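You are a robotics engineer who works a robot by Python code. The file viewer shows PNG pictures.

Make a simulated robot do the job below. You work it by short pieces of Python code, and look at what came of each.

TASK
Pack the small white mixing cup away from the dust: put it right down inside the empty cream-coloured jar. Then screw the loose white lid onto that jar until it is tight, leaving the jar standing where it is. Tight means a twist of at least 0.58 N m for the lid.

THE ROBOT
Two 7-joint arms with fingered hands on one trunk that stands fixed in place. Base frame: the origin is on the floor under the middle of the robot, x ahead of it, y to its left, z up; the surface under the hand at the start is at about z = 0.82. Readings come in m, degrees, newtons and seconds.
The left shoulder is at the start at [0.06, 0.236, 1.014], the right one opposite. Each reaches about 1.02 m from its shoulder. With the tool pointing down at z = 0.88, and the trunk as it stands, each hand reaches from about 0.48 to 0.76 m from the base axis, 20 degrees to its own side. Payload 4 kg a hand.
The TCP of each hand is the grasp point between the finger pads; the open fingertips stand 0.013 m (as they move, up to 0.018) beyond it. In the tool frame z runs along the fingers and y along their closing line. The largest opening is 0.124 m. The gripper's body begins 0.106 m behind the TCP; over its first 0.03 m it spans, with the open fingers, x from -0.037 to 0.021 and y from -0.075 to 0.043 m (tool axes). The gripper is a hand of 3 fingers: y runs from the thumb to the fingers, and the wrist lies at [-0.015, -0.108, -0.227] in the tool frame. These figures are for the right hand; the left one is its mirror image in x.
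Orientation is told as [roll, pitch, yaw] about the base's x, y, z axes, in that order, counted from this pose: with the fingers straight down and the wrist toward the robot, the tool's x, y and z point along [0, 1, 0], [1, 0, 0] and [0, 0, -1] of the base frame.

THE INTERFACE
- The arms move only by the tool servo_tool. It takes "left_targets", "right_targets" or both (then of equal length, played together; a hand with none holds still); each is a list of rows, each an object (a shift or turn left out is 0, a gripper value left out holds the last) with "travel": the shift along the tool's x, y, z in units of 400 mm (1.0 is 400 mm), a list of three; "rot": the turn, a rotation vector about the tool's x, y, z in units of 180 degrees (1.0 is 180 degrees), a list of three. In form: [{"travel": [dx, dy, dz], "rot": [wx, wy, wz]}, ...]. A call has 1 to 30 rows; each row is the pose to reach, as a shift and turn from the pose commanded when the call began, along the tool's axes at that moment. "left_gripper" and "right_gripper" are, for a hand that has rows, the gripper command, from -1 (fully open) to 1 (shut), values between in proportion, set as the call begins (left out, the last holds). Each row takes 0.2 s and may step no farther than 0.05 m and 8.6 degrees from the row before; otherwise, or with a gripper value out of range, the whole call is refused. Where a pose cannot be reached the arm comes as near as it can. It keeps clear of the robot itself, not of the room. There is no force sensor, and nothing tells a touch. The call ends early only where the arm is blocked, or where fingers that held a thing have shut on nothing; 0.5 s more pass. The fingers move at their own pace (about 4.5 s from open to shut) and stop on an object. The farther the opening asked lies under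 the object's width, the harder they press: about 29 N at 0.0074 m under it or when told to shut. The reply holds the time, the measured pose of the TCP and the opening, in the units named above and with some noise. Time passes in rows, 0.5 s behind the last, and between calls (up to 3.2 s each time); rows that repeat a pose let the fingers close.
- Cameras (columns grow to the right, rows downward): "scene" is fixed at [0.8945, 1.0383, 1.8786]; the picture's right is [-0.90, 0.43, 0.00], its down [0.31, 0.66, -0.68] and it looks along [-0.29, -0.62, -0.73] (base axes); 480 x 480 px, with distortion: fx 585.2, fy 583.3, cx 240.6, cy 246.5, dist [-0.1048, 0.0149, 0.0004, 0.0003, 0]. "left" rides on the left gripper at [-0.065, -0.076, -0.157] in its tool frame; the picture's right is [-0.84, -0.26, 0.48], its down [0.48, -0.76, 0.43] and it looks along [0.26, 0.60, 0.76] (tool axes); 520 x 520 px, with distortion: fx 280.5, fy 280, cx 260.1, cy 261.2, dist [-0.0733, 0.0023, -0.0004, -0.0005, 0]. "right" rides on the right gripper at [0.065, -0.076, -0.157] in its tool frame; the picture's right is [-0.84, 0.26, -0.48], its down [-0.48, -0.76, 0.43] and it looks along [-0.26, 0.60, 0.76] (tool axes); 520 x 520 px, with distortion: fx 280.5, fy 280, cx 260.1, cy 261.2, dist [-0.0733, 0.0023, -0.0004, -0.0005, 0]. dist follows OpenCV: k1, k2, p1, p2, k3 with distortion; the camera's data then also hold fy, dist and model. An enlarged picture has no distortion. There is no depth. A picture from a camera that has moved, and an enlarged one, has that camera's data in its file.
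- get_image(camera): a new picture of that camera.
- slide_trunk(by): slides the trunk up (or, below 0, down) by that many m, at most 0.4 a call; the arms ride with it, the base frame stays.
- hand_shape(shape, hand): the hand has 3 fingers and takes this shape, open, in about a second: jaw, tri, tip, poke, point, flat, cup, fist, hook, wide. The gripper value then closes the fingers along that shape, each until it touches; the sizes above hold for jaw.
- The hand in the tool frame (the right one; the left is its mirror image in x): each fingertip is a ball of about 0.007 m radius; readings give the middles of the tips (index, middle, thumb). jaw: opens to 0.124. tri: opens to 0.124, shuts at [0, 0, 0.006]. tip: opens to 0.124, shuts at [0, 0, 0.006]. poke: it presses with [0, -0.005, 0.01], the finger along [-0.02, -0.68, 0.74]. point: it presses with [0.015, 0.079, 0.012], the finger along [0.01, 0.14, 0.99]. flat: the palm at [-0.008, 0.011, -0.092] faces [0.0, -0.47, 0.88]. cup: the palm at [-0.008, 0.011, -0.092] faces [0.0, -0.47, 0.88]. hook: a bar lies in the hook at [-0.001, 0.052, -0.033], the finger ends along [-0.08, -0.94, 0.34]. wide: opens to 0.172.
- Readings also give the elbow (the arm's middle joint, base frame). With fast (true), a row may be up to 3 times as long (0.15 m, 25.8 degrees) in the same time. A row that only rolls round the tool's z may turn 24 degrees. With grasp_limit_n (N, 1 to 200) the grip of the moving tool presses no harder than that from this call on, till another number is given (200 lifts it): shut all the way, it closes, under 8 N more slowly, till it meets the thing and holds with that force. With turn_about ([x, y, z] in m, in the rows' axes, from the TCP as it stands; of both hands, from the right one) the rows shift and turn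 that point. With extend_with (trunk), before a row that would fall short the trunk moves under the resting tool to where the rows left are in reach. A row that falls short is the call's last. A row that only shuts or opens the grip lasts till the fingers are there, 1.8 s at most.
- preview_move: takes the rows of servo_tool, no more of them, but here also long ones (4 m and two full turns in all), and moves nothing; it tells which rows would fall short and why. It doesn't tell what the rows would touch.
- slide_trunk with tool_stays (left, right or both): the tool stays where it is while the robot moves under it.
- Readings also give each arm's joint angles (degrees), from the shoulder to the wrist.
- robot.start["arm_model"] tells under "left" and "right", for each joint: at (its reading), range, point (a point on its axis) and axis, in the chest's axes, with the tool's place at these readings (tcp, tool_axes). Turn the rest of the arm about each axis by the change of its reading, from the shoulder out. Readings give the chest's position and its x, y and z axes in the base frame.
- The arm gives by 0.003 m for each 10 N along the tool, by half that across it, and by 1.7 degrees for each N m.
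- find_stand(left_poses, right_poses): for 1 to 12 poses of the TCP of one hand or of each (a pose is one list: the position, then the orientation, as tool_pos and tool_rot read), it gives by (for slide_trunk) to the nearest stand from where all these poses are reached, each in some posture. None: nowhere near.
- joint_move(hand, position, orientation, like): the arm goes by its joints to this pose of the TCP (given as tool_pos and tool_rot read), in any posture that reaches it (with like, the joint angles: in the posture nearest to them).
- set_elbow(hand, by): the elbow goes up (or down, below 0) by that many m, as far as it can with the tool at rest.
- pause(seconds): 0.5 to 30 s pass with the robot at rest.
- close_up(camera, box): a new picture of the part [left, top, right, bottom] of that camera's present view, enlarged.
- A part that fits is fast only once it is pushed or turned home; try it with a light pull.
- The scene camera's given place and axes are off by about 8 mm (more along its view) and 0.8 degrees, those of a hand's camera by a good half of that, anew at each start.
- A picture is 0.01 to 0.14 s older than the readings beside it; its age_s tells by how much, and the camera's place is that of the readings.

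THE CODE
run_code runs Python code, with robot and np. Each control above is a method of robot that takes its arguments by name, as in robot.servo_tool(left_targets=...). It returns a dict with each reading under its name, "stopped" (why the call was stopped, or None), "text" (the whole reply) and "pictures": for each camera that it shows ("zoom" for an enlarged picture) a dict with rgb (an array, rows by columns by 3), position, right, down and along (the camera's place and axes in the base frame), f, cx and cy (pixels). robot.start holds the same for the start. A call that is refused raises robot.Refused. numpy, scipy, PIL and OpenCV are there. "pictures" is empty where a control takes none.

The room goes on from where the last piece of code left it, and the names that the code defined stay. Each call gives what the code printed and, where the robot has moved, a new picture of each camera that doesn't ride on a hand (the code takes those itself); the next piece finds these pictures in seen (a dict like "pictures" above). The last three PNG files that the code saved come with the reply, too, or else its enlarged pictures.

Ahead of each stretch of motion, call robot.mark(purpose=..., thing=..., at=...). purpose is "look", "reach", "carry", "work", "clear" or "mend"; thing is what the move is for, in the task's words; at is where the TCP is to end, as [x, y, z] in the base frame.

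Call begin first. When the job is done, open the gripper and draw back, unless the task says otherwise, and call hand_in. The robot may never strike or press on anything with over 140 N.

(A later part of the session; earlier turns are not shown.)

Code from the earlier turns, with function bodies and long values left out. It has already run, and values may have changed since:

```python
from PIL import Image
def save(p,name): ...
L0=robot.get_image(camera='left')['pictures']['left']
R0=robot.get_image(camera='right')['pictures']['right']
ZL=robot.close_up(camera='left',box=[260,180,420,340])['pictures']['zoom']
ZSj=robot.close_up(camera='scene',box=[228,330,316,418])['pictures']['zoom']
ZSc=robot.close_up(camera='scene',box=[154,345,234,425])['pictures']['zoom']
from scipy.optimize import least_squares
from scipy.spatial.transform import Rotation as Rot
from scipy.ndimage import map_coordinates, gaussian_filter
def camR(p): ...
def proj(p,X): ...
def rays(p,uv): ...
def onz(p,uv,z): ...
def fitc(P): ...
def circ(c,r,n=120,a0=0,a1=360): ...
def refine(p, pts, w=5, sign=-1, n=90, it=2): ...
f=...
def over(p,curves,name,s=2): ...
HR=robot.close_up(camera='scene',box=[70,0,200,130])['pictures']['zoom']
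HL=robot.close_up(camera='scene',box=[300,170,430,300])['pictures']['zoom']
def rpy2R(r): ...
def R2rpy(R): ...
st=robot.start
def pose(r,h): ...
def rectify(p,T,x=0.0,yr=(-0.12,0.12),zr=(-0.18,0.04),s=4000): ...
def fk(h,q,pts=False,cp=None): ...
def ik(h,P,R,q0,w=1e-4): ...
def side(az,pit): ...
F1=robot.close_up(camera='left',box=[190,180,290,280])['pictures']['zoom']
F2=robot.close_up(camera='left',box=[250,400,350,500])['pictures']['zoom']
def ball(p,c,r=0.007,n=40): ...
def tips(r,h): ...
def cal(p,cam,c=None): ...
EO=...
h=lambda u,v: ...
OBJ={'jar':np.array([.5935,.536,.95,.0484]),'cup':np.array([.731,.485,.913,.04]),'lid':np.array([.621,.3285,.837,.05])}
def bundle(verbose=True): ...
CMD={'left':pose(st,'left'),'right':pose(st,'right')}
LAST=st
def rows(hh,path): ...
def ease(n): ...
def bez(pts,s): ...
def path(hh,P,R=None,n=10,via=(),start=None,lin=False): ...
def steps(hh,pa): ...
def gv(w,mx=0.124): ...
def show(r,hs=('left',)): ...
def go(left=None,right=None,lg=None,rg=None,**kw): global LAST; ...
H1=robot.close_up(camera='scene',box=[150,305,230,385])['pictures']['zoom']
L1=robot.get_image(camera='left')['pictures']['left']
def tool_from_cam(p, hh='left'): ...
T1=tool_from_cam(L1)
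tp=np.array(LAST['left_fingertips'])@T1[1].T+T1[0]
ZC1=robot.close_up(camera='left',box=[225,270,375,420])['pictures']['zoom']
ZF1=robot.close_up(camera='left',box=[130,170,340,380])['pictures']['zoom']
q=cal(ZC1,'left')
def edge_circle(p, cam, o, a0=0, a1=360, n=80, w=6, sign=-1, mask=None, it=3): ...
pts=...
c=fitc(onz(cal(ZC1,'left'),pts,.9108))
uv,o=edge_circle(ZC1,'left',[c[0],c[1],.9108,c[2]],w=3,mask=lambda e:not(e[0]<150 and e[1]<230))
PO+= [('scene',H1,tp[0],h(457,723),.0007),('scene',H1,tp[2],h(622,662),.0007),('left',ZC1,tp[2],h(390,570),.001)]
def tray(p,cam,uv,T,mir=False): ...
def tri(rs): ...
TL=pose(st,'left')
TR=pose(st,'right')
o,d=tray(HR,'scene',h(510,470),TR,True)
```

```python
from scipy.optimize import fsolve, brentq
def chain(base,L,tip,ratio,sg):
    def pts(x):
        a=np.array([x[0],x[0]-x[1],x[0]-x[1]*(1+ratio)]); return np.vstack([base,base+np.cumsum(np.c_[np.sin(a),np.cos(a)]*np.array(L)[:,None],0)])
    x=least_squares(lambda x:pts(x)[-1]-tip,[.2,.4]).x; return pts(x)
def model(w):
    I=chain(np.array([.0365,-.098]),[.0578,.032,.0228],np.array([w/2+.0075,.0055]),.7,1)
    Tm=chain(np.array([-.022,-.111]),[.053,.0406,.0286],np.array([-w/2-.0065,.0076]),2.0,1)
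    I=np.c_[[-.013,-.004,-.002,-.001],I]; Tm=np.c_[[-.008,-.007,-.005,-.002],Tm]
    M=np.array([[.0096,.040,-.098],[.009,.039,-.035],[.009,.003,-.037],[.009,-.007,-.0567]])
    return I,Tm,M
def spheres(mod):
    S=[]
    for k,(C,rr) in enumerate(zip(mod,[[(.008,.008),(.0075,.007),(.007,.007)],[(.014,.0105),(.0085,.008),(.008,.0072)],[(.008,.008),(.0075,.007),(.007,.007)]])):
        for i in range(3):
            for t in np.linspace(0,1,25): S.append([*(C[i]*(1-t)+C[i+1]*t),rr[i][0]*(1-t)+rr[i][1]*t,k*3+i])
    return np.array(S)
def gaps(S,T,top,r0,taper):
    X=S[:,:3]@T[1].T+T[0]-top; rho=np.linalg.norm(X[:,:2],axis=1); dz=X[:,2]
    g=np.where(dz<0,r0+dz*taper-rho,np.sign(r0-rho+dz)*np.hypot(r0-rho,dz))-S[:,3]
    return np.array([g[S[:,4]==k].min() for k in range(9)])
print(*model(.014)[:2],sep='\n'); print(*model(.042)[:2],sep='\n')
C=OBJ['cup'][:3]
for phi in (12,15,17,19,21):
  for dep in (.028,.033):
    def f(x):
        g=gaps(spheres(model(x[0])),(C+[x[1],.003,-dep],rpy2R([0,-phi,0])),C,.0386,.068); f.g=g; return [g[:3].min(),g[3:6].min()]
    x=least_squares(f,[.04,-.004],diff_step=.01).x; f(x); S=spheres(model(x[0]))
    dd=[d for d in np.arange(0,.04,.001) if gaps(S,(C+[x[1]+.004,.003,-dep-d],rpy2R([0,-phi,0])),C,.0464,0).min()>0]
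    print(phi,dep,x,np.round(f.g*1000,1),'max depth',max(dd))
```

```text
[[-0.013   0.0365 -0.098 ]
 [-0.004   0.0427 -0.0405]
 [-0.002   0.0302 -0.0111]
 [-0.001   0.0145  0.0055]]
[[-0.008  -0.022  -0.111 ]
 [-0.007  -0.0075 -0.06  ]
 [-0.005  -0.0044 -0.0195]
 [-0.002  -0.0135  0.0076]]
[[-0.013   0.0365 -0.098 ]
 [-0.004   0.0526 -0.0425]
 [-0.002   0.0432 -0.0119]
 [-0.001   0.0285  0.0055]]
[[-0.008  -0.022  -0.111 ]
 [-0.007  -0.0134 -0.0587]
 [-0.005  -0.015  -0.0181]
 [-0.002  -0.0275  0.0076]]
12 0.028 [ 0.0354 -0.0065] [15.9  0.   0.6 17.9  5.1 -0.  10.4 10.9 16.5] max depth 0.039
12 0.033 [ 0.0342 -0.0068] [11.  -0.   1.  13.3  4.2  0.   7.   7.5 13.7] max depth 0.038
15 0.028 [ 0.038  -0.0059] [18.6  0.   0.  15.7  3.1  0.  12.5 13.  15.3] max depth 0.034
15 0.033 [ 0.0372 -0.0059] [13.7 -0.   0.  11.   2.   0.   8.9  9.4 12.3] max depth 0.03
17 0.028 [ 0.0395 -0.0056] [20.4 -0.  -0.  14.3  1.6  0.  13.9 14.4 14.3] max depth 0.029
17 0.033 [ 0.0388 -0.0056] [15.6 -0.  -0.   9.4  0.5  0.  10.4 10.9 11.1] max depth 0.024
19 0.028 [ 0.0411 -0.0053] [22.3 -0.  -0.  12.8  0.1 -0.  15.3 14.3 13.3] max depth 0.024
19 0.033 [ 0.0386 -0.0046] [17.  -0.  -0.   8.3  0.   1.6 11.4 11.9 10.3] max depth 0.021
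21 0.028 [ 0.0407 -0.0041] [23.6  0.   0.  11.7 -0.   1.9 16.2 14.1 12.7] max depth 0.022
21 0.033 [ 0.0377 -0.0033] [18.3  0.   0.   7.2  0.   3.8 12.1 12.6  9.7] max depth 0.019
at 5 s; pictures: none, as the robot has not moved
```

```python
G=C+[-.0056,.003,-.030]; RG=rpy2R([0,-17,0])
pa=path('left',G,RG,n=9,via=[G+[0,0,.04]])
S=spheres(model(.033))
for T in pa: print(T[0],np.round(gaps(S,T,C,.0386,.068)*1000,1))
print(steps('left',pa)); pv=robot.preview_move(left_targets=rows('left',pa)); print(pv['text'])
assert min(gaps(S,T,C,.0386,.068).min() for T in pa)>.001 and 'every row' in pv['text']
robot.mark(purpose='reach',thing='small white mixing cup',at=G.tolist())
r=go(left=pa,lg=gv(.033),grasp_limit_n=15)
```

```text
[0.7312 0.4875 0.9464] [69.9 40.9 30.1 85.2 48.7 21.3 63.2 63.7 70.9]
[0.7315 0.4883 0.9405] [65.4 36.2 25.7 78.9 42.9 15.3 58.4 58.9 65. ]
[0.7319 0.4891 0.9327] [59.2 29.9 20.4 70.3 35.2  8.2 52.1 52.6 57.4]
[0.7322 0.4899 0.9234] [51.8 22.5 15.2 60.2 26.5  3.5 44.5 45.  48.4]
[0.7324 0.4905 0.9133] [43.7 14.5 10.3 49.  17.9  3.5 36.3 36.8 38.9]
[0.7326 0.4909 0.9031] [35.4  7.2  6.  37.7 11.3  3.4 28.  28.5 29.7]
[0.7327 0.4911 0.8937] [27.8  2.7  2.7 27.2  8.1  3.2 20.8 21.3 22. ]
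[0.7328 0.4912 0.8861] [21.7  2.4  2.4 18.7  5.2  3.1 15.4 15.9 16.6]
[0.7328 0.4913 0.8812] [18.   2.5  2.5 13.2  3.1  3.  12.4 12.9 13. ]
(np.float64(0.010192532829364534), np.float64(2.4951989026063153))
every row is in reach
left fingertips at the last pose, as now bent (base frame): [[0.748, 0.489, 0.883], [0.709, 0.499, 0.935], [0.722, 0.488, 0.872]]
t 7.7 stopped None
left pos [0.7318, 0.4901, 0.8828] cmd [0.7328 0.4913 0.8812] rot [0.2, -17.1, 0.1] cmd [  0. -17.   0.] w 0.0282
   tips [[-0.001, 0.0237, 0.0051], [0.0092, -0.0073, -0.0567], [-0.0026, -0.0182, 0.008]] q [41.6, 30.5, 22.6, 96.9, -0.1, -1.4, -38.1]
at 8 s; pictures: scene
```

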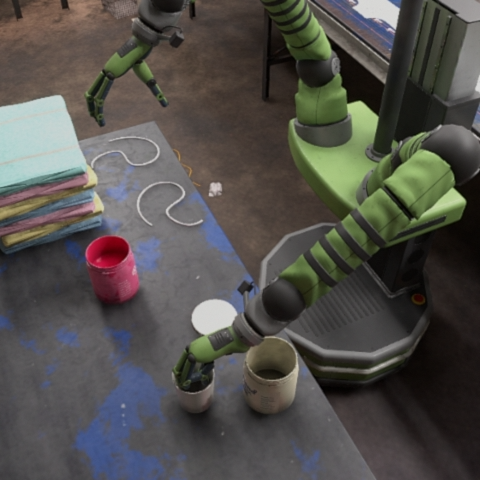

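```python
H2=robot.close_up(camera='scene',box=[154,335,244,425])['pictures']['zoom']
L2=robot.close_up(camera='left',box=[130,200,350,420])['pictures']['zoom']
T2=tool_from_cam(L2); print(T2[0],R2rpy(T2[1]))
def joints(T,w): return [m@T[1].T+T[0] for m in model(w)]
Jn=joints(T2,LAST['left_gripper_width'])
for p,c,n in ((H2,'scene','h2.png'),(L2,'left','l2.png')):
    q=cal(p,c); over(q,[circ(C,.0401),np.vstack([ball(q,t) for t in Jn[0][1:]]),np.vstack([ball(q,t,rr) for t,rr in zip(Jn[1][1:],(.0105,.008,.007))])],n)
```

```text
[0.7319 0.4906 0.883 ] [  0.0631 -17.0715  -0.0079]
at 8 s; pictures: h2.png, l2.png
```

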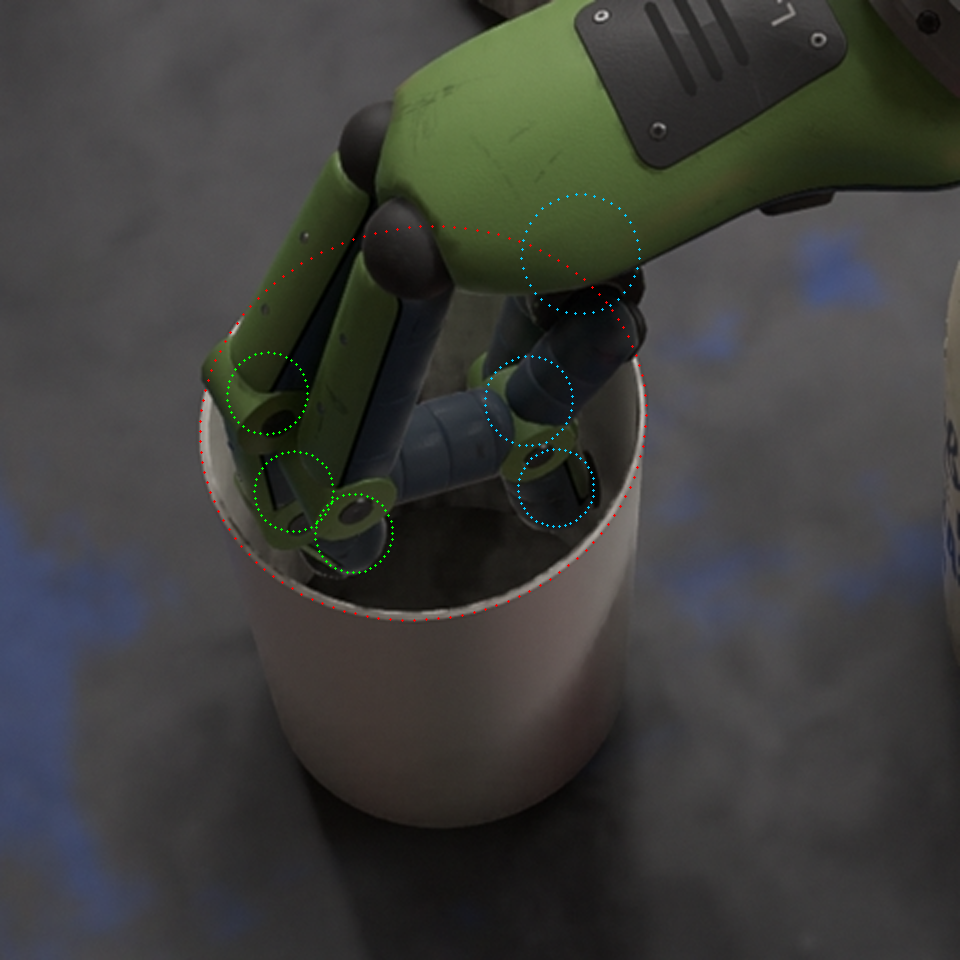

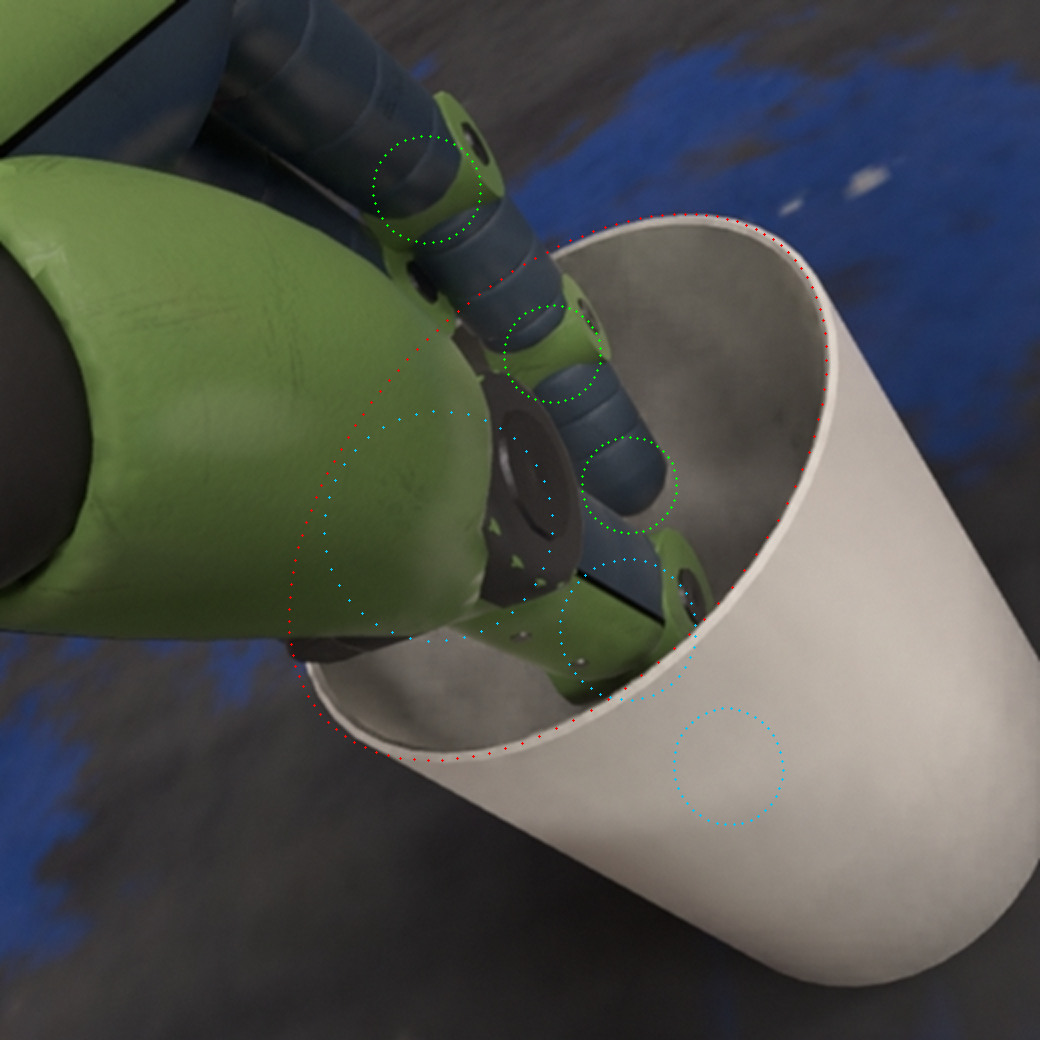

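```python
robot.mark(purpose='reach',thing='small white mixing cup',at=G.tolist())
r=go(left=[CMD['left']],lg=gv(.047))
H3=robot.close_up(camera='scene',box=[154,335,244,425])['pictures']['zoom']
L3=robot.close_up(camera='left',box=[130,200,350,420])['pictures']['zoom']
T3=tool_from_cam(L3); print(T3[0],R2rpy(T3[1]))
Jn=joints(T3,LAST['left_gripper_width'])
for p,c,n in ((H3,'scene','h2.png'),(L3,'left','l2.png')):
    q=cal(p,c); over(q,[circ(C,.0401),np.vstack([ball(q,t) for t in Jn[0][1:]]),np.vstack([ball(q,t,rr) for t,rr in zip(Jn[1][1:],(.0105,.008,.007))])],n)
print(r['text'])
```

```text
t 12.8 stopped None
left pos [0.7308, 0.4906, 0.8847] cmd [0.7328 0.4913 0.8812] rot [0.4, -17.2, 0.1] cmd [  0. -17.   0.] w 0.0377
   tips [[0.0, 0.0262, 0.0052], [0.0086, -0.0075, -0.0559], [-0.0012, -0.0245, 0.0076]] q [41.9, 30.4, 23.1, 96.9, -0.2, -1.5, -38.1]
[0.7324 0.4901 0.8839] [  0.0905 -17.2869   0.0318]
clock: 12.8
left_tool_pos: [0.7308, 0.4906, 0.8847]
left_tool_rot: [0.4, -17.2, 0.1]
left_gripper_width: 0.0377
left_shape: tip
left_fingertips: [[0.0, 0.0262, 0.0052], [0.0086, -0.0075, -0.0559], [-0.0012, -0.0245, 0.0076]]
left_joint angles: [41.9, 30.4, 23.1, 96.9, -0.2, -1.5, -38.1]
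left_elbow: [0.2429, 0.4816, 1.2681]
right_tool_pos: [0.6681, 0.0161, 1.1886]
right_tool_rot: [-0.2, 0.1, 0.0]
right_gripper_width: 0.1239
right_shape: jaw
right_fingertips: [[0.0082, 0.0692, 0.0048], [-0.0092, 0.0692, 0.0055], [-0.0006, -0.0686, 0.0016]]
right_joint angles: [-31.9, 31.9, 6.6, 67.3, -43.8, 65.3, 43.5]
right_elbow: [0.2613, -0.2216, 1.3572]
left joints allow a turn about the tool's z of: [160.0, -50.0]
trunk travel left (down, up): [-0.377, 0.213]
chest position: [0.0021, 0.0019, 1.0125]
chest axes: [[1.0, 0.0, -0.002], [0.0, 1.0, -0.0011], [0.002, 0.0011, 1.0]]
at 14 s; pictures: scene, h2.png, l2.png
```

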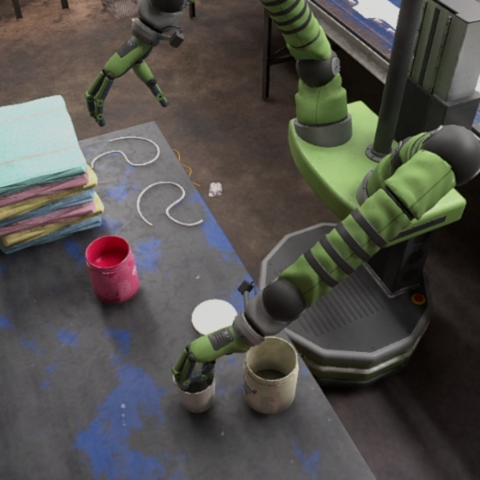

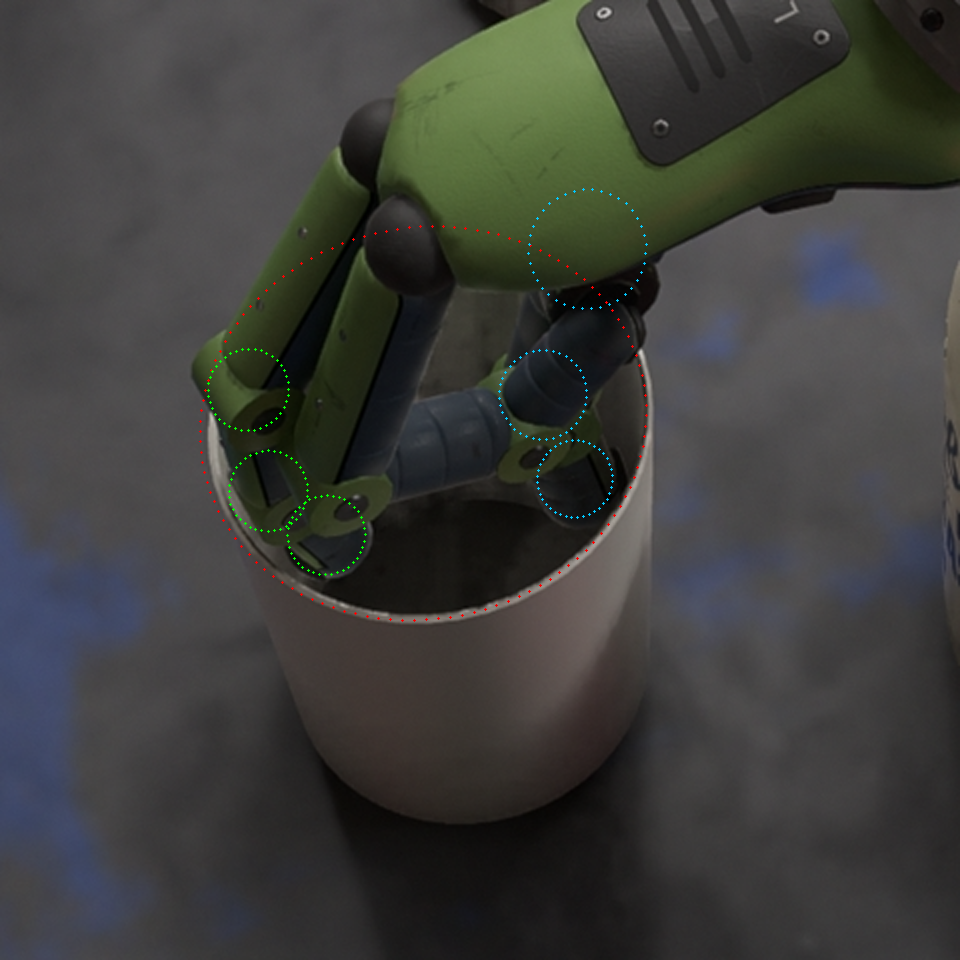

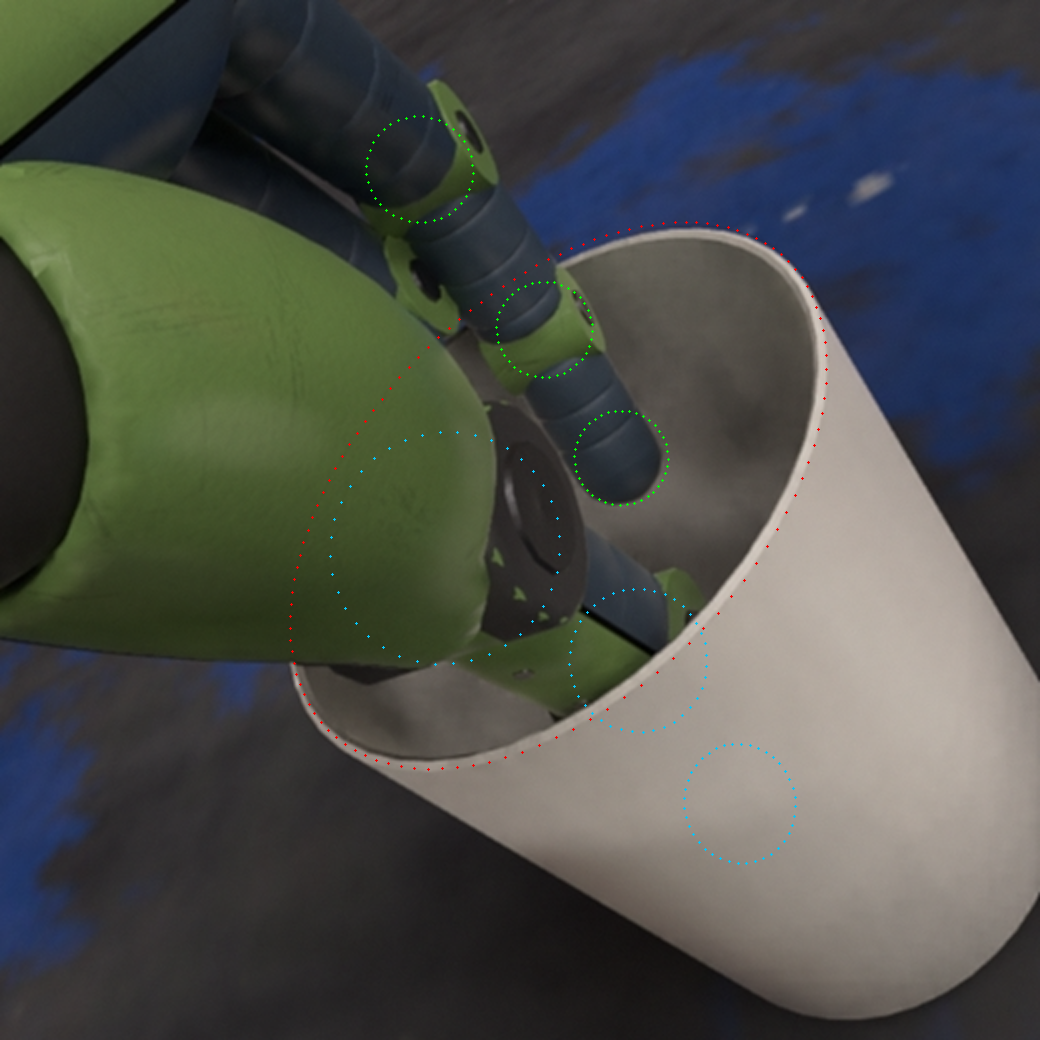

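```python
robot.mark(purpose='carry',thing='small white mixing cup',at=[0.598,0.541,0.888])
r=go(left=path('left',G+[0,0,.018],n=3))
H4=robot.close_up(camera='scene',box=[154,335,244,425])['pictures']['zoom']
L4=robot.close_up(camera='left',box=[130,200,350,420])['pictures']['zoom']
T4=tool_from_cam(L4); print(T4[0],R2rpy(T4[1]))
for p,c,n in ((H4,'scene','h2.png'),(L4,'left','l2.png')):
    q=cal(p,c); over(q,[circ(C+T4[0]-T3[0],.0401)],n)
```

```text
t 15.6 stopped None
left pos [0.732, 0.49, 0.8991] cmd [0.7328 0.4913 0.8992] rot [0.1, -16.9, 0.2] cmd [  0. -17.   0.] w 0.0377
   tips [[0.0, 0.0262, 0.0052], [0.0092, -0.0086, -0.0562], [-0.0012, -0.0245, 0.0076]] q [40.6, 28.8, 21.9, 96.3, 0.4, 0.5, -37.4]
[0.7321 0.4914 0.9022] [  0.1068 -16.9839  -0.1233]
at 17 s; pictures: scene, h2.png, l2.png
```

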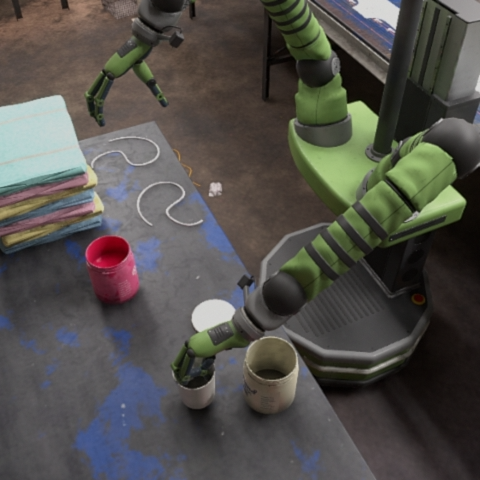

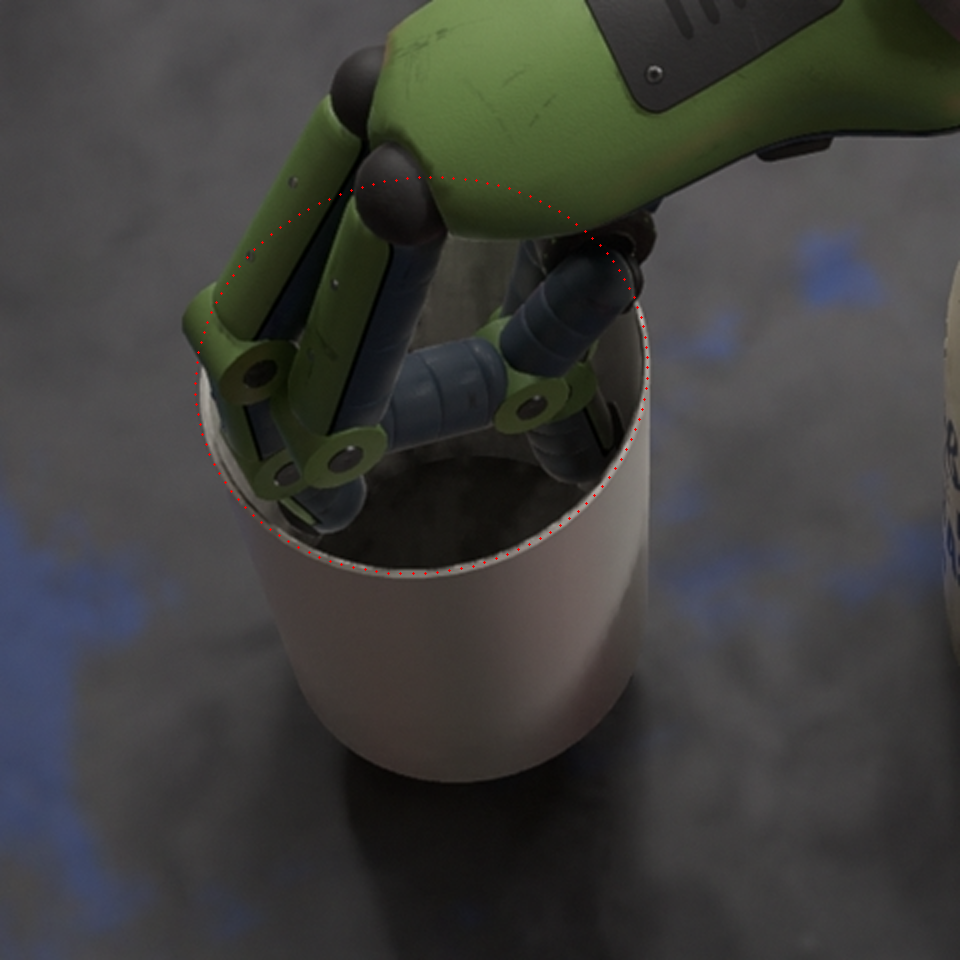

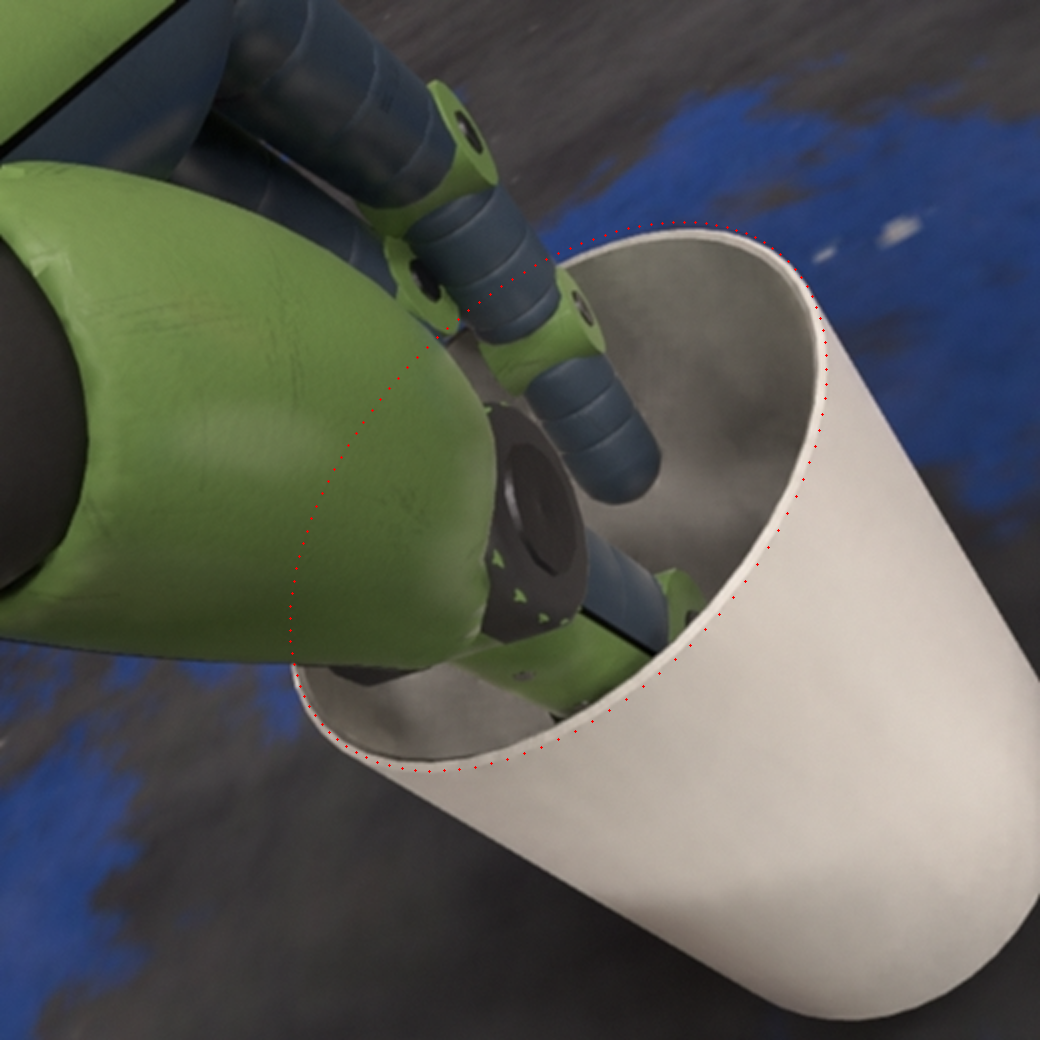

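```python
def hs(l): return np.array([h(*u) for u in l])
def snap(p,pts,ctr,sign=-1,w=3):
    g=gaussian_filter(np.asarray(p['rgb']).astype(float).mean(2),0.8); out=[]; s=np.arange(-w,w+.01,.2)
    for e in pts:
        nn=(e-ctr)/np.linalg.norm(e-ctr); c=e+s[:,None]*nn; v=map_coordinates(g,[c[:,1],c[:,0]],order=1,mode='nearest'); out.append(c[(sign*np.gradient(gaussian_filter(v,2))).argmax()])
    return np.array(out)
# cup base while standing
B=[(cal(ZC1,'left'),snap(ZC1,hs([(905,535),(916,600),(908,675),(880,740),(835,795),(780,832),(730,846)]),h(690,610))),
   (cal(H2,'scene'),snap(H2,hs([(310,765),(350,803),(400,823),(445,828),(500,820),(550,797),(590,765)]),h(440,660))),
   (cal(ZSc,'scene'),snap(ZSc,hs([(1320-960,755),(1370-960,792),(1455-960,811),(1540-960,793),(1600-960,752)]),h(500,640)))]
def f(x): return np.concatenate([np.linalg.norm(onz(q,uv,x[0])[:,:2]-C[:2],axis=1)-x[1] for q,uv in B])
s=least_squares(f,[.822,.034]); print('cup base z,r',s.x,np.abs(s.fun).max())
zb,rb=s.x; Hc=C[2]-zb
def plane_hit(q,uv,c,n):
    r=rays(q,uv); o=q['position']; return o+r*(((c-o)@n)/(r@n))[:,None]
def cupfit(items,x0):
    def f(x):
        n=np.array([x[3],x[4],1.]); n/=np.linalg.norm(n); res=[]
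        for q,uv,d,rr in items:
            c=x[:3]-n*d; res.append(np.linalg.norm(plane_hit(q,uv,c,n)-c,axis=1)-rr)
        return np.concatenate(res)
    s=least_squares(f,x0,loss='soft_l1',f_scale=.0003); return s.x,np.std(s.fun)
qL=cal(L4,'left'); qS=cal(H4,'scene')
rimL=snap(L4,hs([(570,260),(630,237),(700,228),(760,241),(805,280),(825,350),(812,450),(780,525),(735,590),(670,657),(590,715),(500,756),(420,769),(350,753),(308,715),(293,675)]),h(560,500))
botL=snap(L4,hs([(800,1011),(850,1021),(910,1010),(970,975),(1020,922)]),h(850,800))
rimS=snap(H4,hs([(200,400),(215,462),(260,525),(330,567),(410,578),(490,566),(570,520),(630,450),(650,370),(640,310)]),h(425,380))
botS=snap(H4,hs([(325,722),(370,760),(420,779),(460,782),(520,772),(570,747),(612,708)]),h(460,610))
x,e=cupfit([(qL,rimL,0,.0401),(qL,botL,Hc,rb)],[*C+[0,0,.018],0,0]); print('hand',x,np.degrees(x[3:]),e)
xs,e=cupfit([(qS,rimS,0,.0401),(qS,botS,Hc,rb)],[*C+[0,0,.018],0,0]); print('scene',xs,np.degrees(xs[3:]),e)
xb,e=cupfit([(qL,rimL,0,.0401),(qL,botL,Hc,rb),(qS,rimS,0,.0401),(qS,botS,Hc,rb)],[*C+[0,0,.018],0,0]); print('both',xb,np.degrees(xb[3:]),e)
cupT=T4[1].T@(x[:3]-T4[0]); nT=T4[1].T@np.array([x[3],x[4],1.]); nT/=np.linalg.norm(nT); print(cupT,nT)
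for n,b in [('iPIP',(465,130)),('iDIP',(584,308)),('tMCP',(541,508))]:
    o,d=tray(L4,'left',h(*b),T4); print(n,[o+d*(x_-o[0])/d[0] for x_ in (-.009,-.012,-.015,-.018)])
for n,b in [('iPIP',(260,373)),('iDIP',(288,473)),('mPIP',(345,458)),('mDIP',(531,406))]:
    o,d=tray(H4,'scene',h(*b),(T4[0]+xb[:3]-x[:3],T4[1])); print(n,[o+d*(x_-o[0])/d[0] for x_ in ((.003,.005,.007) if n[0]=='i' else (.016,.018))])
```

```text
cup base z,r [0.8204 0.0336] 0.00024041629538078257
hand [0.7369 0.4893 0.93   0.0362 0.0011] [2.0765 0.0635] 7.695169715146133e-05
scene [0.7376 0.4898 0.9289 0.0366 0.0016] [2.0971 0.0942] 7.451642723897474e-05
both [0.7376 0.4898 0.9291 0.0373 0.0005] [2.1376 0.0278] 0.00021901616763026594
[-0.002   0.0127 -0.0252] [ 0.0029  0.3265 -0.9452]
iPIP [array([-0.009 ,  0.0599, -0.0359]), array([-0.012 ,  0.0526, -0.0425]), array([-0.015 ,  0.0453, -0.049 ]), array([-0.018 ,  0.0381, -0.0555])]
iDIP [array([-0.009 ,  0.0409, -0.0118]), array([-0.012 ,  0.0347, -0.0197]), array([-0.015 ,  0.0285, -0.0276]), array([-0.018 ,  0.0223, -0.0355])]
tMCP [array([-0.009 , -0.0032, -0.0417]), array([-0.012 , -0.0069, -0.0479]), array([-0.015 , -0.0106, -0.0541]), array([-0.018 , -0.0143, -0.0603])]
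iPIP [array([ 0.003 ,  0.0505, -0.0436]), array([ 0.005 ,  0.0519, -0.0467]), array([ 0.007 ,  0.0534, -0.0498])]
iDIP [array([ 0.003 ,  0.0379, -0.0105]), array([ 0.005 ,  0.0393, -0.0137]), array([ 0.007 ,  0.0408, -0.0169])]
mPIP [array([ 0.016 ,  0.0369, -0.0321]), array([ 0.018 ,  0.0385, -0.0353])]
mDIP [array([ 0.016 ,  0.0019, -0.0353]), array([ 0.018 ,  0.0035, -0.0385])]
at 17 s; pictures: none, as the robot has not moved
```

```python
Jc=OBJ['jar'][:3].copy()
# jar floor from two views
B=[(cal(ZL,'left'),hs([(328,805),(335,760),(358,712),(400,665),(450,638),(510,628)])),(cal(ZSj,'scene'),hs([(295,458),(350,432),(430,419),(520,432),(580,458),(625,490)]))]
def f(x): return np.concatenate([np.linalg.norm(onz(q,uv,x[0])[:,:2]-Jc[:2],axis=1)-x[1] for q,uv in B])
s=least_squares(f,[.824,.05]); print('floor',s.x,s.fun)
def tool_for_cup(top,R): return np.array(top)-R@cupT
Rh=rpy2R([0,-17,0]); Ph=tool_for_cup(Jc+[.002,0,.106],Rh)
pa=path('left',Ph,Rh,n=13,via=[CMD['left'][0]+[0,0,.13],Ph+[.08,-.03,.03]])
for P,R in pa:
    b=P+R@(cupT-nT*Hc); print(b,round(np.linalg.norm(b[:2]-Jc[:2])-.0336-.052,3),round(b[2]-Jc[2],3))
print(steps('left',pa)); pv=robot.preview_move(left_targets=rows('left',pa)); print(pv['text'])
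assert 'every row' in pv['text']
assert all(max(np.linalg.norm((P+R@(cupT-nT*Hc))[:2]-Jc[:2])-.0856,(P+R@(cupT-nT*Hc))[2]-Jc[2])>.012 for P,R in pa)
r=go(left=pa)
H5=robot.close_up(camera='scene',box=[215,295,335,415])['pictures']['zoom']
L5=robot.close_up(camera='left',box=[170,220,400,450])['pictures']['zoom']
T5=tool_from_cam(L5); print(T5[0],R2rpy(T5[1]))
def tcirc(c,n,r,k=120):
    u=np.cross(n,[0,1,0.]); u/=np.linalg.norm(u); v=np.cross(n,u); a=np.linspace(0,2*np.pi,k,endpoint=False); return c+r*(np.cos(a)[:,None]*u+np.sin(a)[:,None]*v)
def cupcurves(T): 
    c=T[0]+T[1]@cupT; n=T[1]@nT; return [tcirc(c,n,.0401),tcirc(c-n*Hc,n,rb)]
for p,c,n in ((H5,'scene','h2.png'),(L5,'left','l2.png')):
    q=cal(p,c); over(q,[circ(Jc,.0481)]+cupcurves(T5),n)
```

```text
floor [0.8277 0.0502] [-0.     -0.0001 -0.0001  0.0007  0.0008  0.0005 -0.0006 -0.0002 -0.0001 -0.0002 -0.0003 -0.0004]
[0.7341 0.4891 0.8506] 0.057 -0.098
[0.7328 0.4895 0.8707] 0.055 -0.078
[0.7298 0.4905 0.8936] 0.052 -0.055
[0.7241 0.4925 0.9164] 0.046 -0.032
[0.7154 0.4955 0.937 ] 0.037 -0.012
[0.7037 0.4997 0.9537] 0.025 0.005
[0.6891 0.5048 0.9656] 0.009 0.017
[0.6725 0.5108 0.9725] -0.008 0.024
[0.6548 0.5172 0.9751] -0.027 0.026
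[0.6373 0.5236 0.9742] -0.046 0.025
[0.6213 0.5295 0.9711] -0.063 0.022
[0.6081 0.5344 0.9673] -0.077 0.018
[0.5991 0.5377 0.9642] -0.084 0.015
(np.float64(0.023625001467650553), np.float64(1.520789784242029e-15))
every row is in reach
left fingertips at the last pose, as now bent (base frame): [[0.622, 0.539, 1.031], [0.572, 0.547, 1.08], [0.574, 0.538, 1.013]]
t 22.2 stopped None
left pos [0.5979, 0.5393, 1.0294] cmd [0.5975 0.54   1.0271] rot [0.4, -17.2, 0.1] cmd [  0. -17.   0.] w 0.0397
   tips [[-0.0001, 0.0253, 0.005], [0.0092, -0.0086, -0.0562], [-0.0015, -0.0259, 0.0076]] q [72.6, 5.9, 43.8, 106.4, 35.8, 17.2, -70.8]
[0.5981 0.5395 1.03  ] [  0.1242 -17.0628   0.11  ]
at 23 s; pictures: scene, h2.png, l2.png
```

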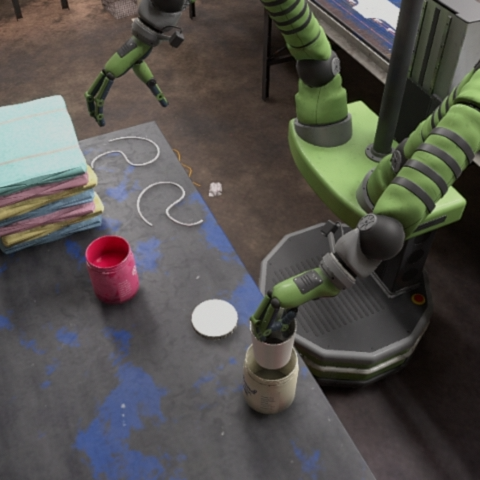

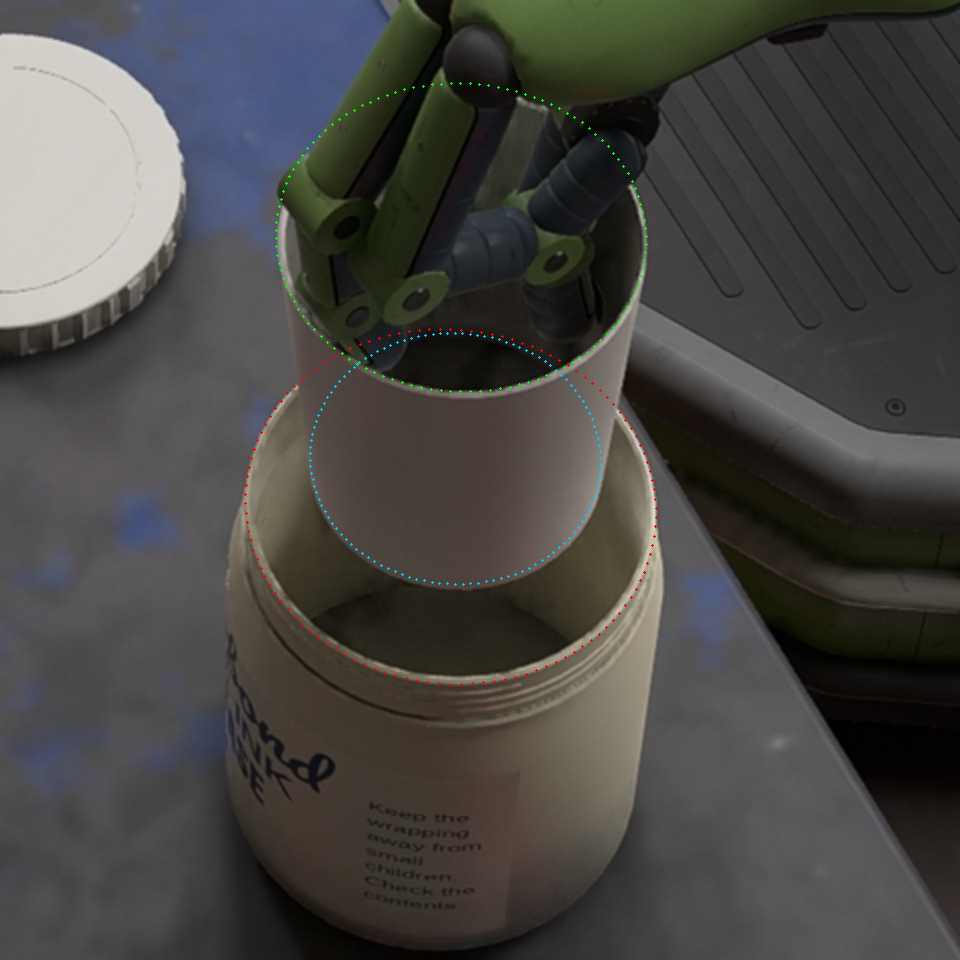

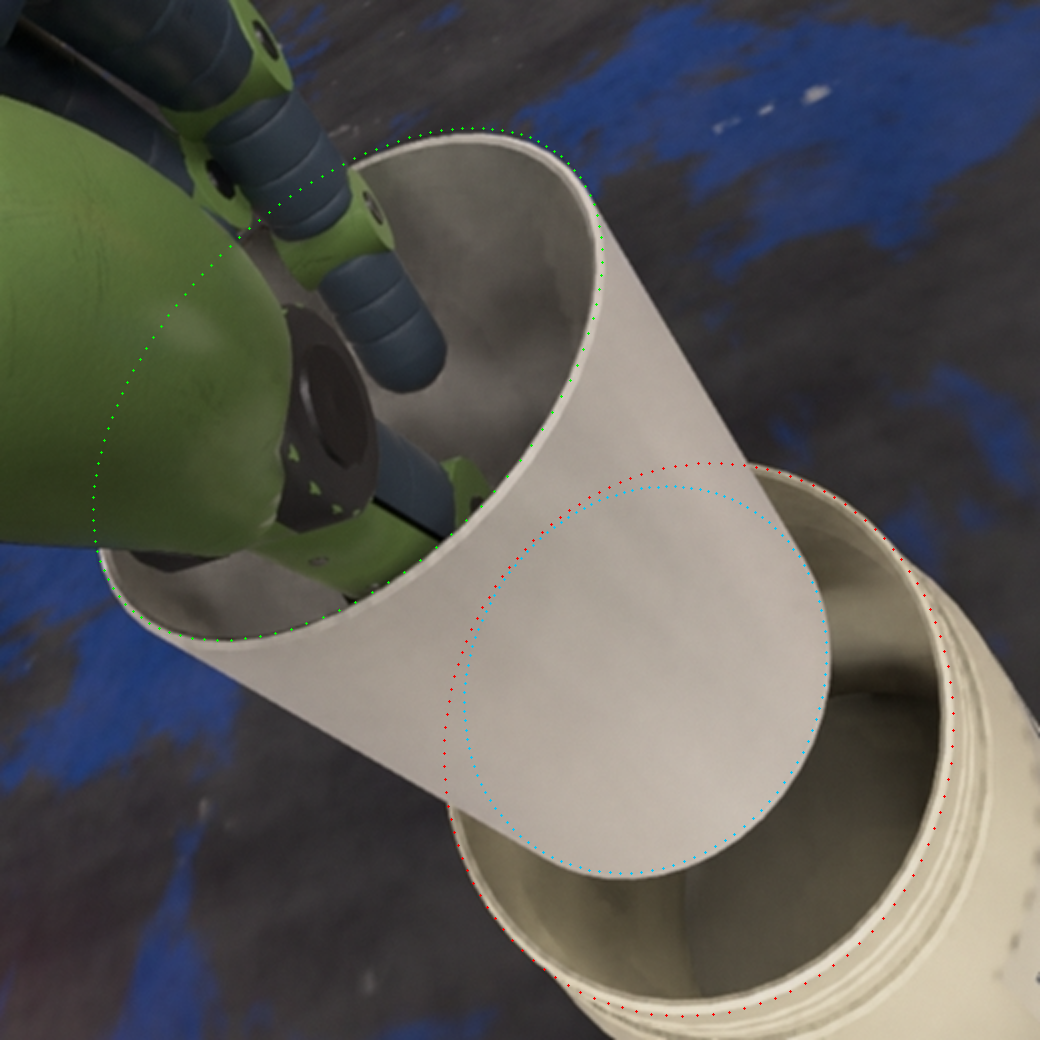

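```python
CMD['left']=(CMD['left'][0]+[0,-.0005,.002],CMD['left'][1])
cupT=cupT-nT*.001
Rd=rpy2R([0,-14.5,0]); Pd=tool_for_cup([Jc[0]+.003,Jc[1],.919],Rd)
pa=path('left',Pd,Rd,n=11)
S=spheres(model(.039))
for T in pa[-5:]:
    b=T[0]+T[1]@(cupT-nT*Hc); print(T[0]+T[1]@cupT-Jc,b-Jc,np.round(gaps(S,T,Jc,.0464,0)*1000,1))
pv=robot.preview_move(left_targets=rows('left',pa)); print(pv['text'])
assert 'every row' in pv['text'] and min(gaps(S,T,Jc,.0464,0).min() for T in pa)>.0005
robot.mark(purpose='carry',thing='small white mixing cup',at=Pd.tolist())
r=go(left=pa)
H6=robot.close_up(camera='scene',box=[222,322,322,422])['pictures']['zoom']
L6=robot.close_up(camera='left',box=[120,170,420,470])['pictures']['zoom']
T6=tool_from_cam(L6); print(T6[0],R2rpy(T6[1]))
for p,c,n in ((H6,'scene','h2.png'),(L6,'left','l2.png')):
    q=cal(p,c); over(q,[circ(Jc,.0481)]+cupcurves(T6),n)
```

```text
[ 0.0027 -0.0002  0.0143] [-0.0033 -0.0004 -0.0764] [35.2  8.6  8.1 33.3 16.7 13.2 28.7 29.2 32.9]
[ 0.0028 -0.0001 -0.0006] [-0.0036 -0.0004 -0.0912] [20.8  4.6  4.9 20.1 13.2 13.1 16.9 17.4 24.4]
[ 0.0029 -0.0001 -0.0135] [-0.0039 -0.0003 -0.104 ] [ 9.2  3.6  4.8 10.3 10.2 13.1 10.7 11.2 16.7]
[ 0.003  -0.     -0.0235] [-0.0041 -0.0003 -0.114 ] [ 2.6  2.7  4.8  5.3  7.9 13.  10.2 10.7 13.2]
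[ 0.003   0.     -0.0299] [-0.0042 -0.0003 -0.1205] [ 1.8  2.3  4.7  2.4  7.6 13.  10.1 10.6 13.1]
every row is in reach
left fingertips at the last pose, as now bent (base frame): [[0.622, 0.54, 0.893], [0.575, 0.548, 0.944], [0.574, 0.54, 0.878]]
t 28.4 stopped None
left pos [0.5958, 0.5387, 0.8917] cmd [0.5974 0.54   0.8924] rot [-0.1, -14.6, 0.1] cmd [  0.  -14.5   0. ] w 0.0391
   tips [[-0.0001, 0.0253, 0.005], [0.0088, -0.0077, -0.0567], [-0.0015, -0.0259, 0.0076]] q [78.7, 22.3, 51.5, 112.2, 37.3, 1.7, -84.4]
[0.5958 0.5403 0.894 ] [ -0.3897 -14.5383   0.0271]
at 30 s; pictures: scene, h2.png, l2.png
```

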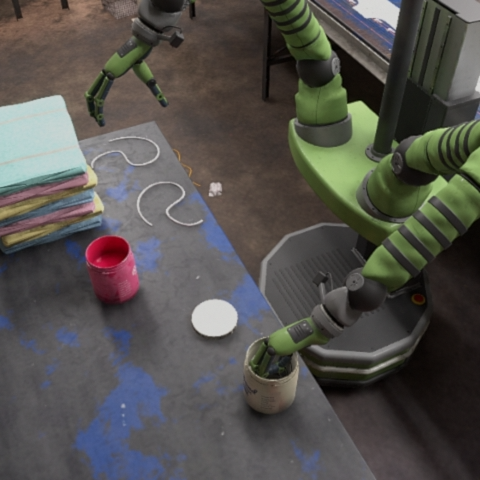

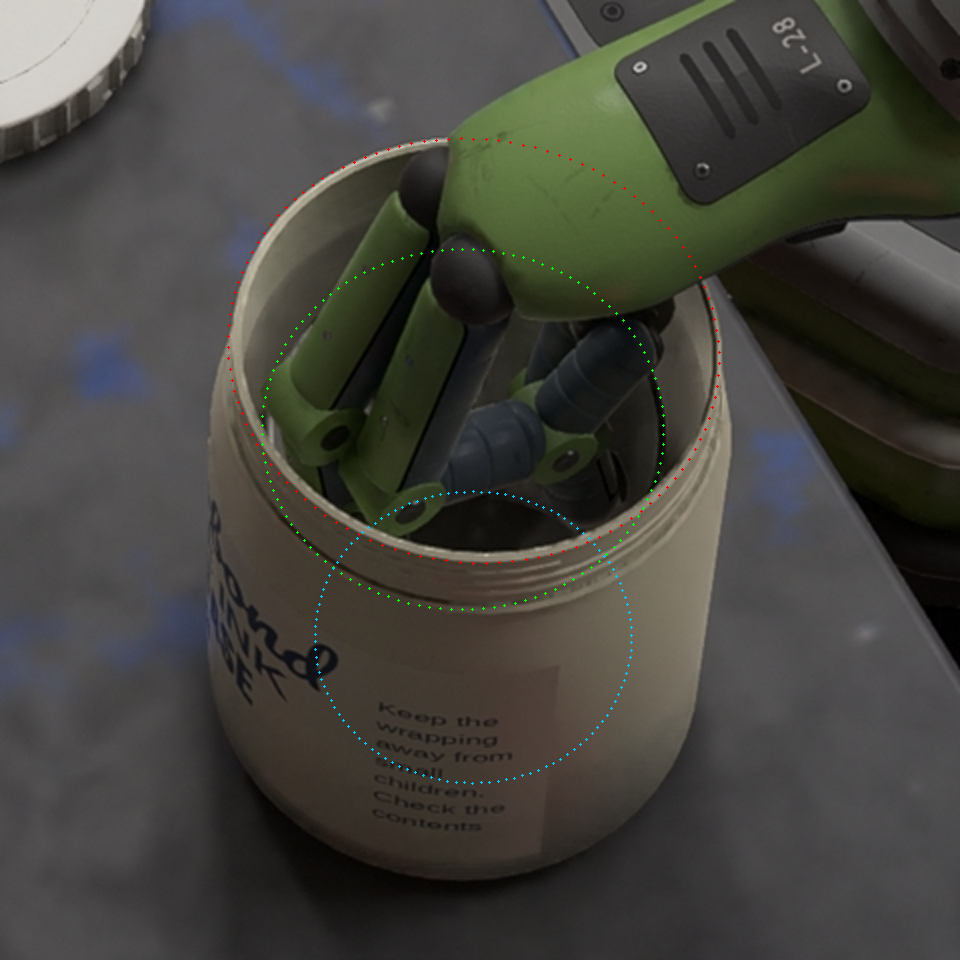

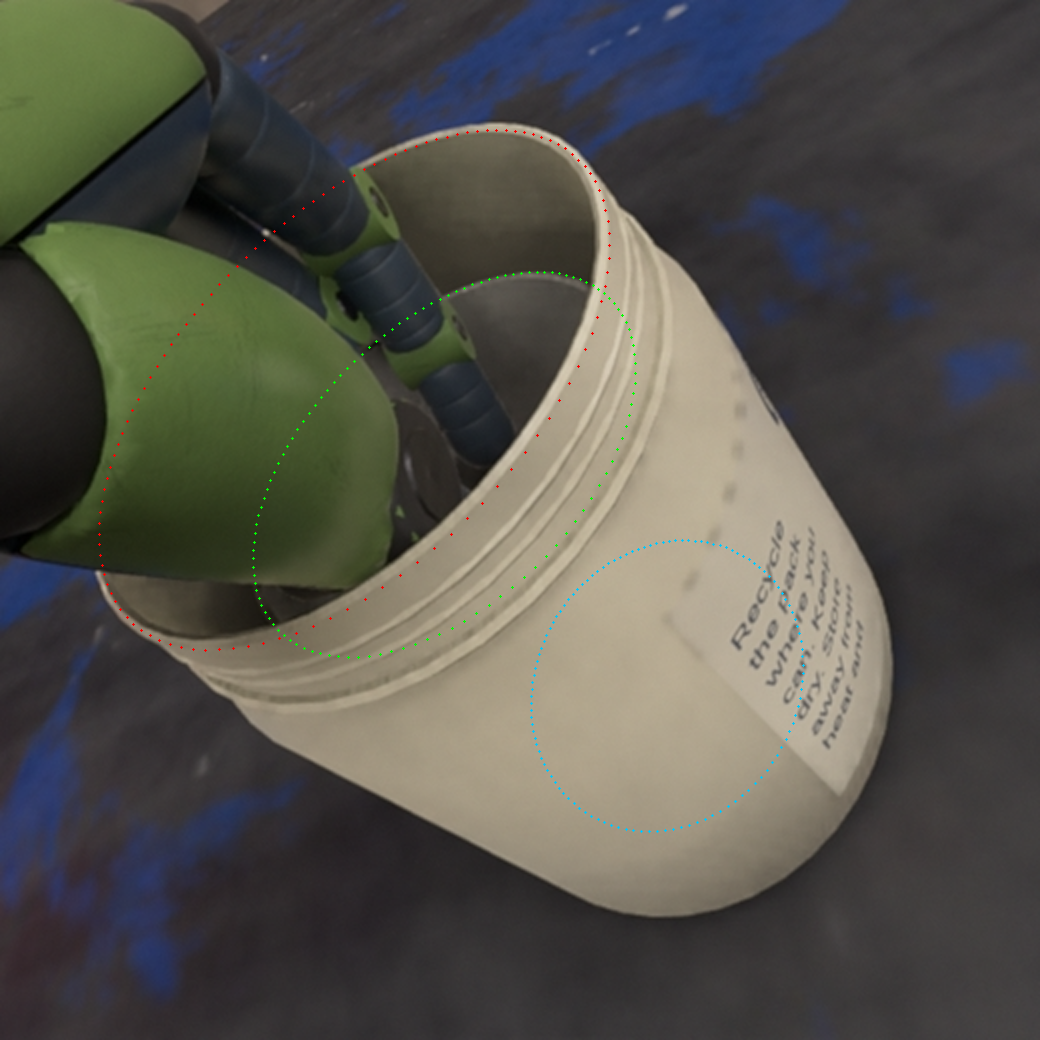

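```python
Pu=np.array([.597,.535,1.005])
robot.mark(purpose='clear',thing='small white mixing cup',at=Pu.tolist())
r=go(left=[CMD['left']],lg=gv(.016))
if r['left_gripper_width']<.026:
    pa=path('left',Pu,rpy2R([0,-4,0]),n=7,via=[CMD['left'][0]+[-.003,0,.05],CMD['left'][0]+[-.004,0,.09]])
    r=go(left=pa)
H7=robot.close_up(camera='scene',box=[222,322,322,422])['pictures']['zoom']
L7=robot.get_image(camera='left')['pictures']['left']
for p,c,n in ((H7,'scene','h2.png'),(L7,'left','l2.png')):
    q=cal(p,c); over(q,[circ(Jc,.0481),circ(OBJ['lid'][:3],.05)],n)
```

```text
t 31.5 stopped None
left pos [0.5956, 0.5386, 0.8915] cmd [0.5974 0.54   0.8924] rot [-0.1, -14.6, 0.1] cmd [  0.  -14.5   0. ] w 0.0163
   tips [[-0.0005, 0.0148, 0.0049], [0.0094, -0.007, -0.0579], [-0.0006, -0.0159, 0.0074]] q [78.8, 22.4, 51.5, 112.2, 37.3, 1.7, -84.4]
t 33.6 stopped None
left pos [0.5979, 0.5344, 1.0054] cmd [0.597 0.535 1.005] rot [0.3, -4.1, -0.2] cmd [ 0. -4.  0.] w 0.0111
   tips [[-0.0005, 0.0148, 0.0049], [0.0093, -0.0068, -0.0571], [-0.0017, -0.011, 0.0069]] q [37.5, 9.3, 10.5, 99.3, 5.9, 26.9, -39.8]
at 34 s; pictures: scene, h2.png, l2.png
```

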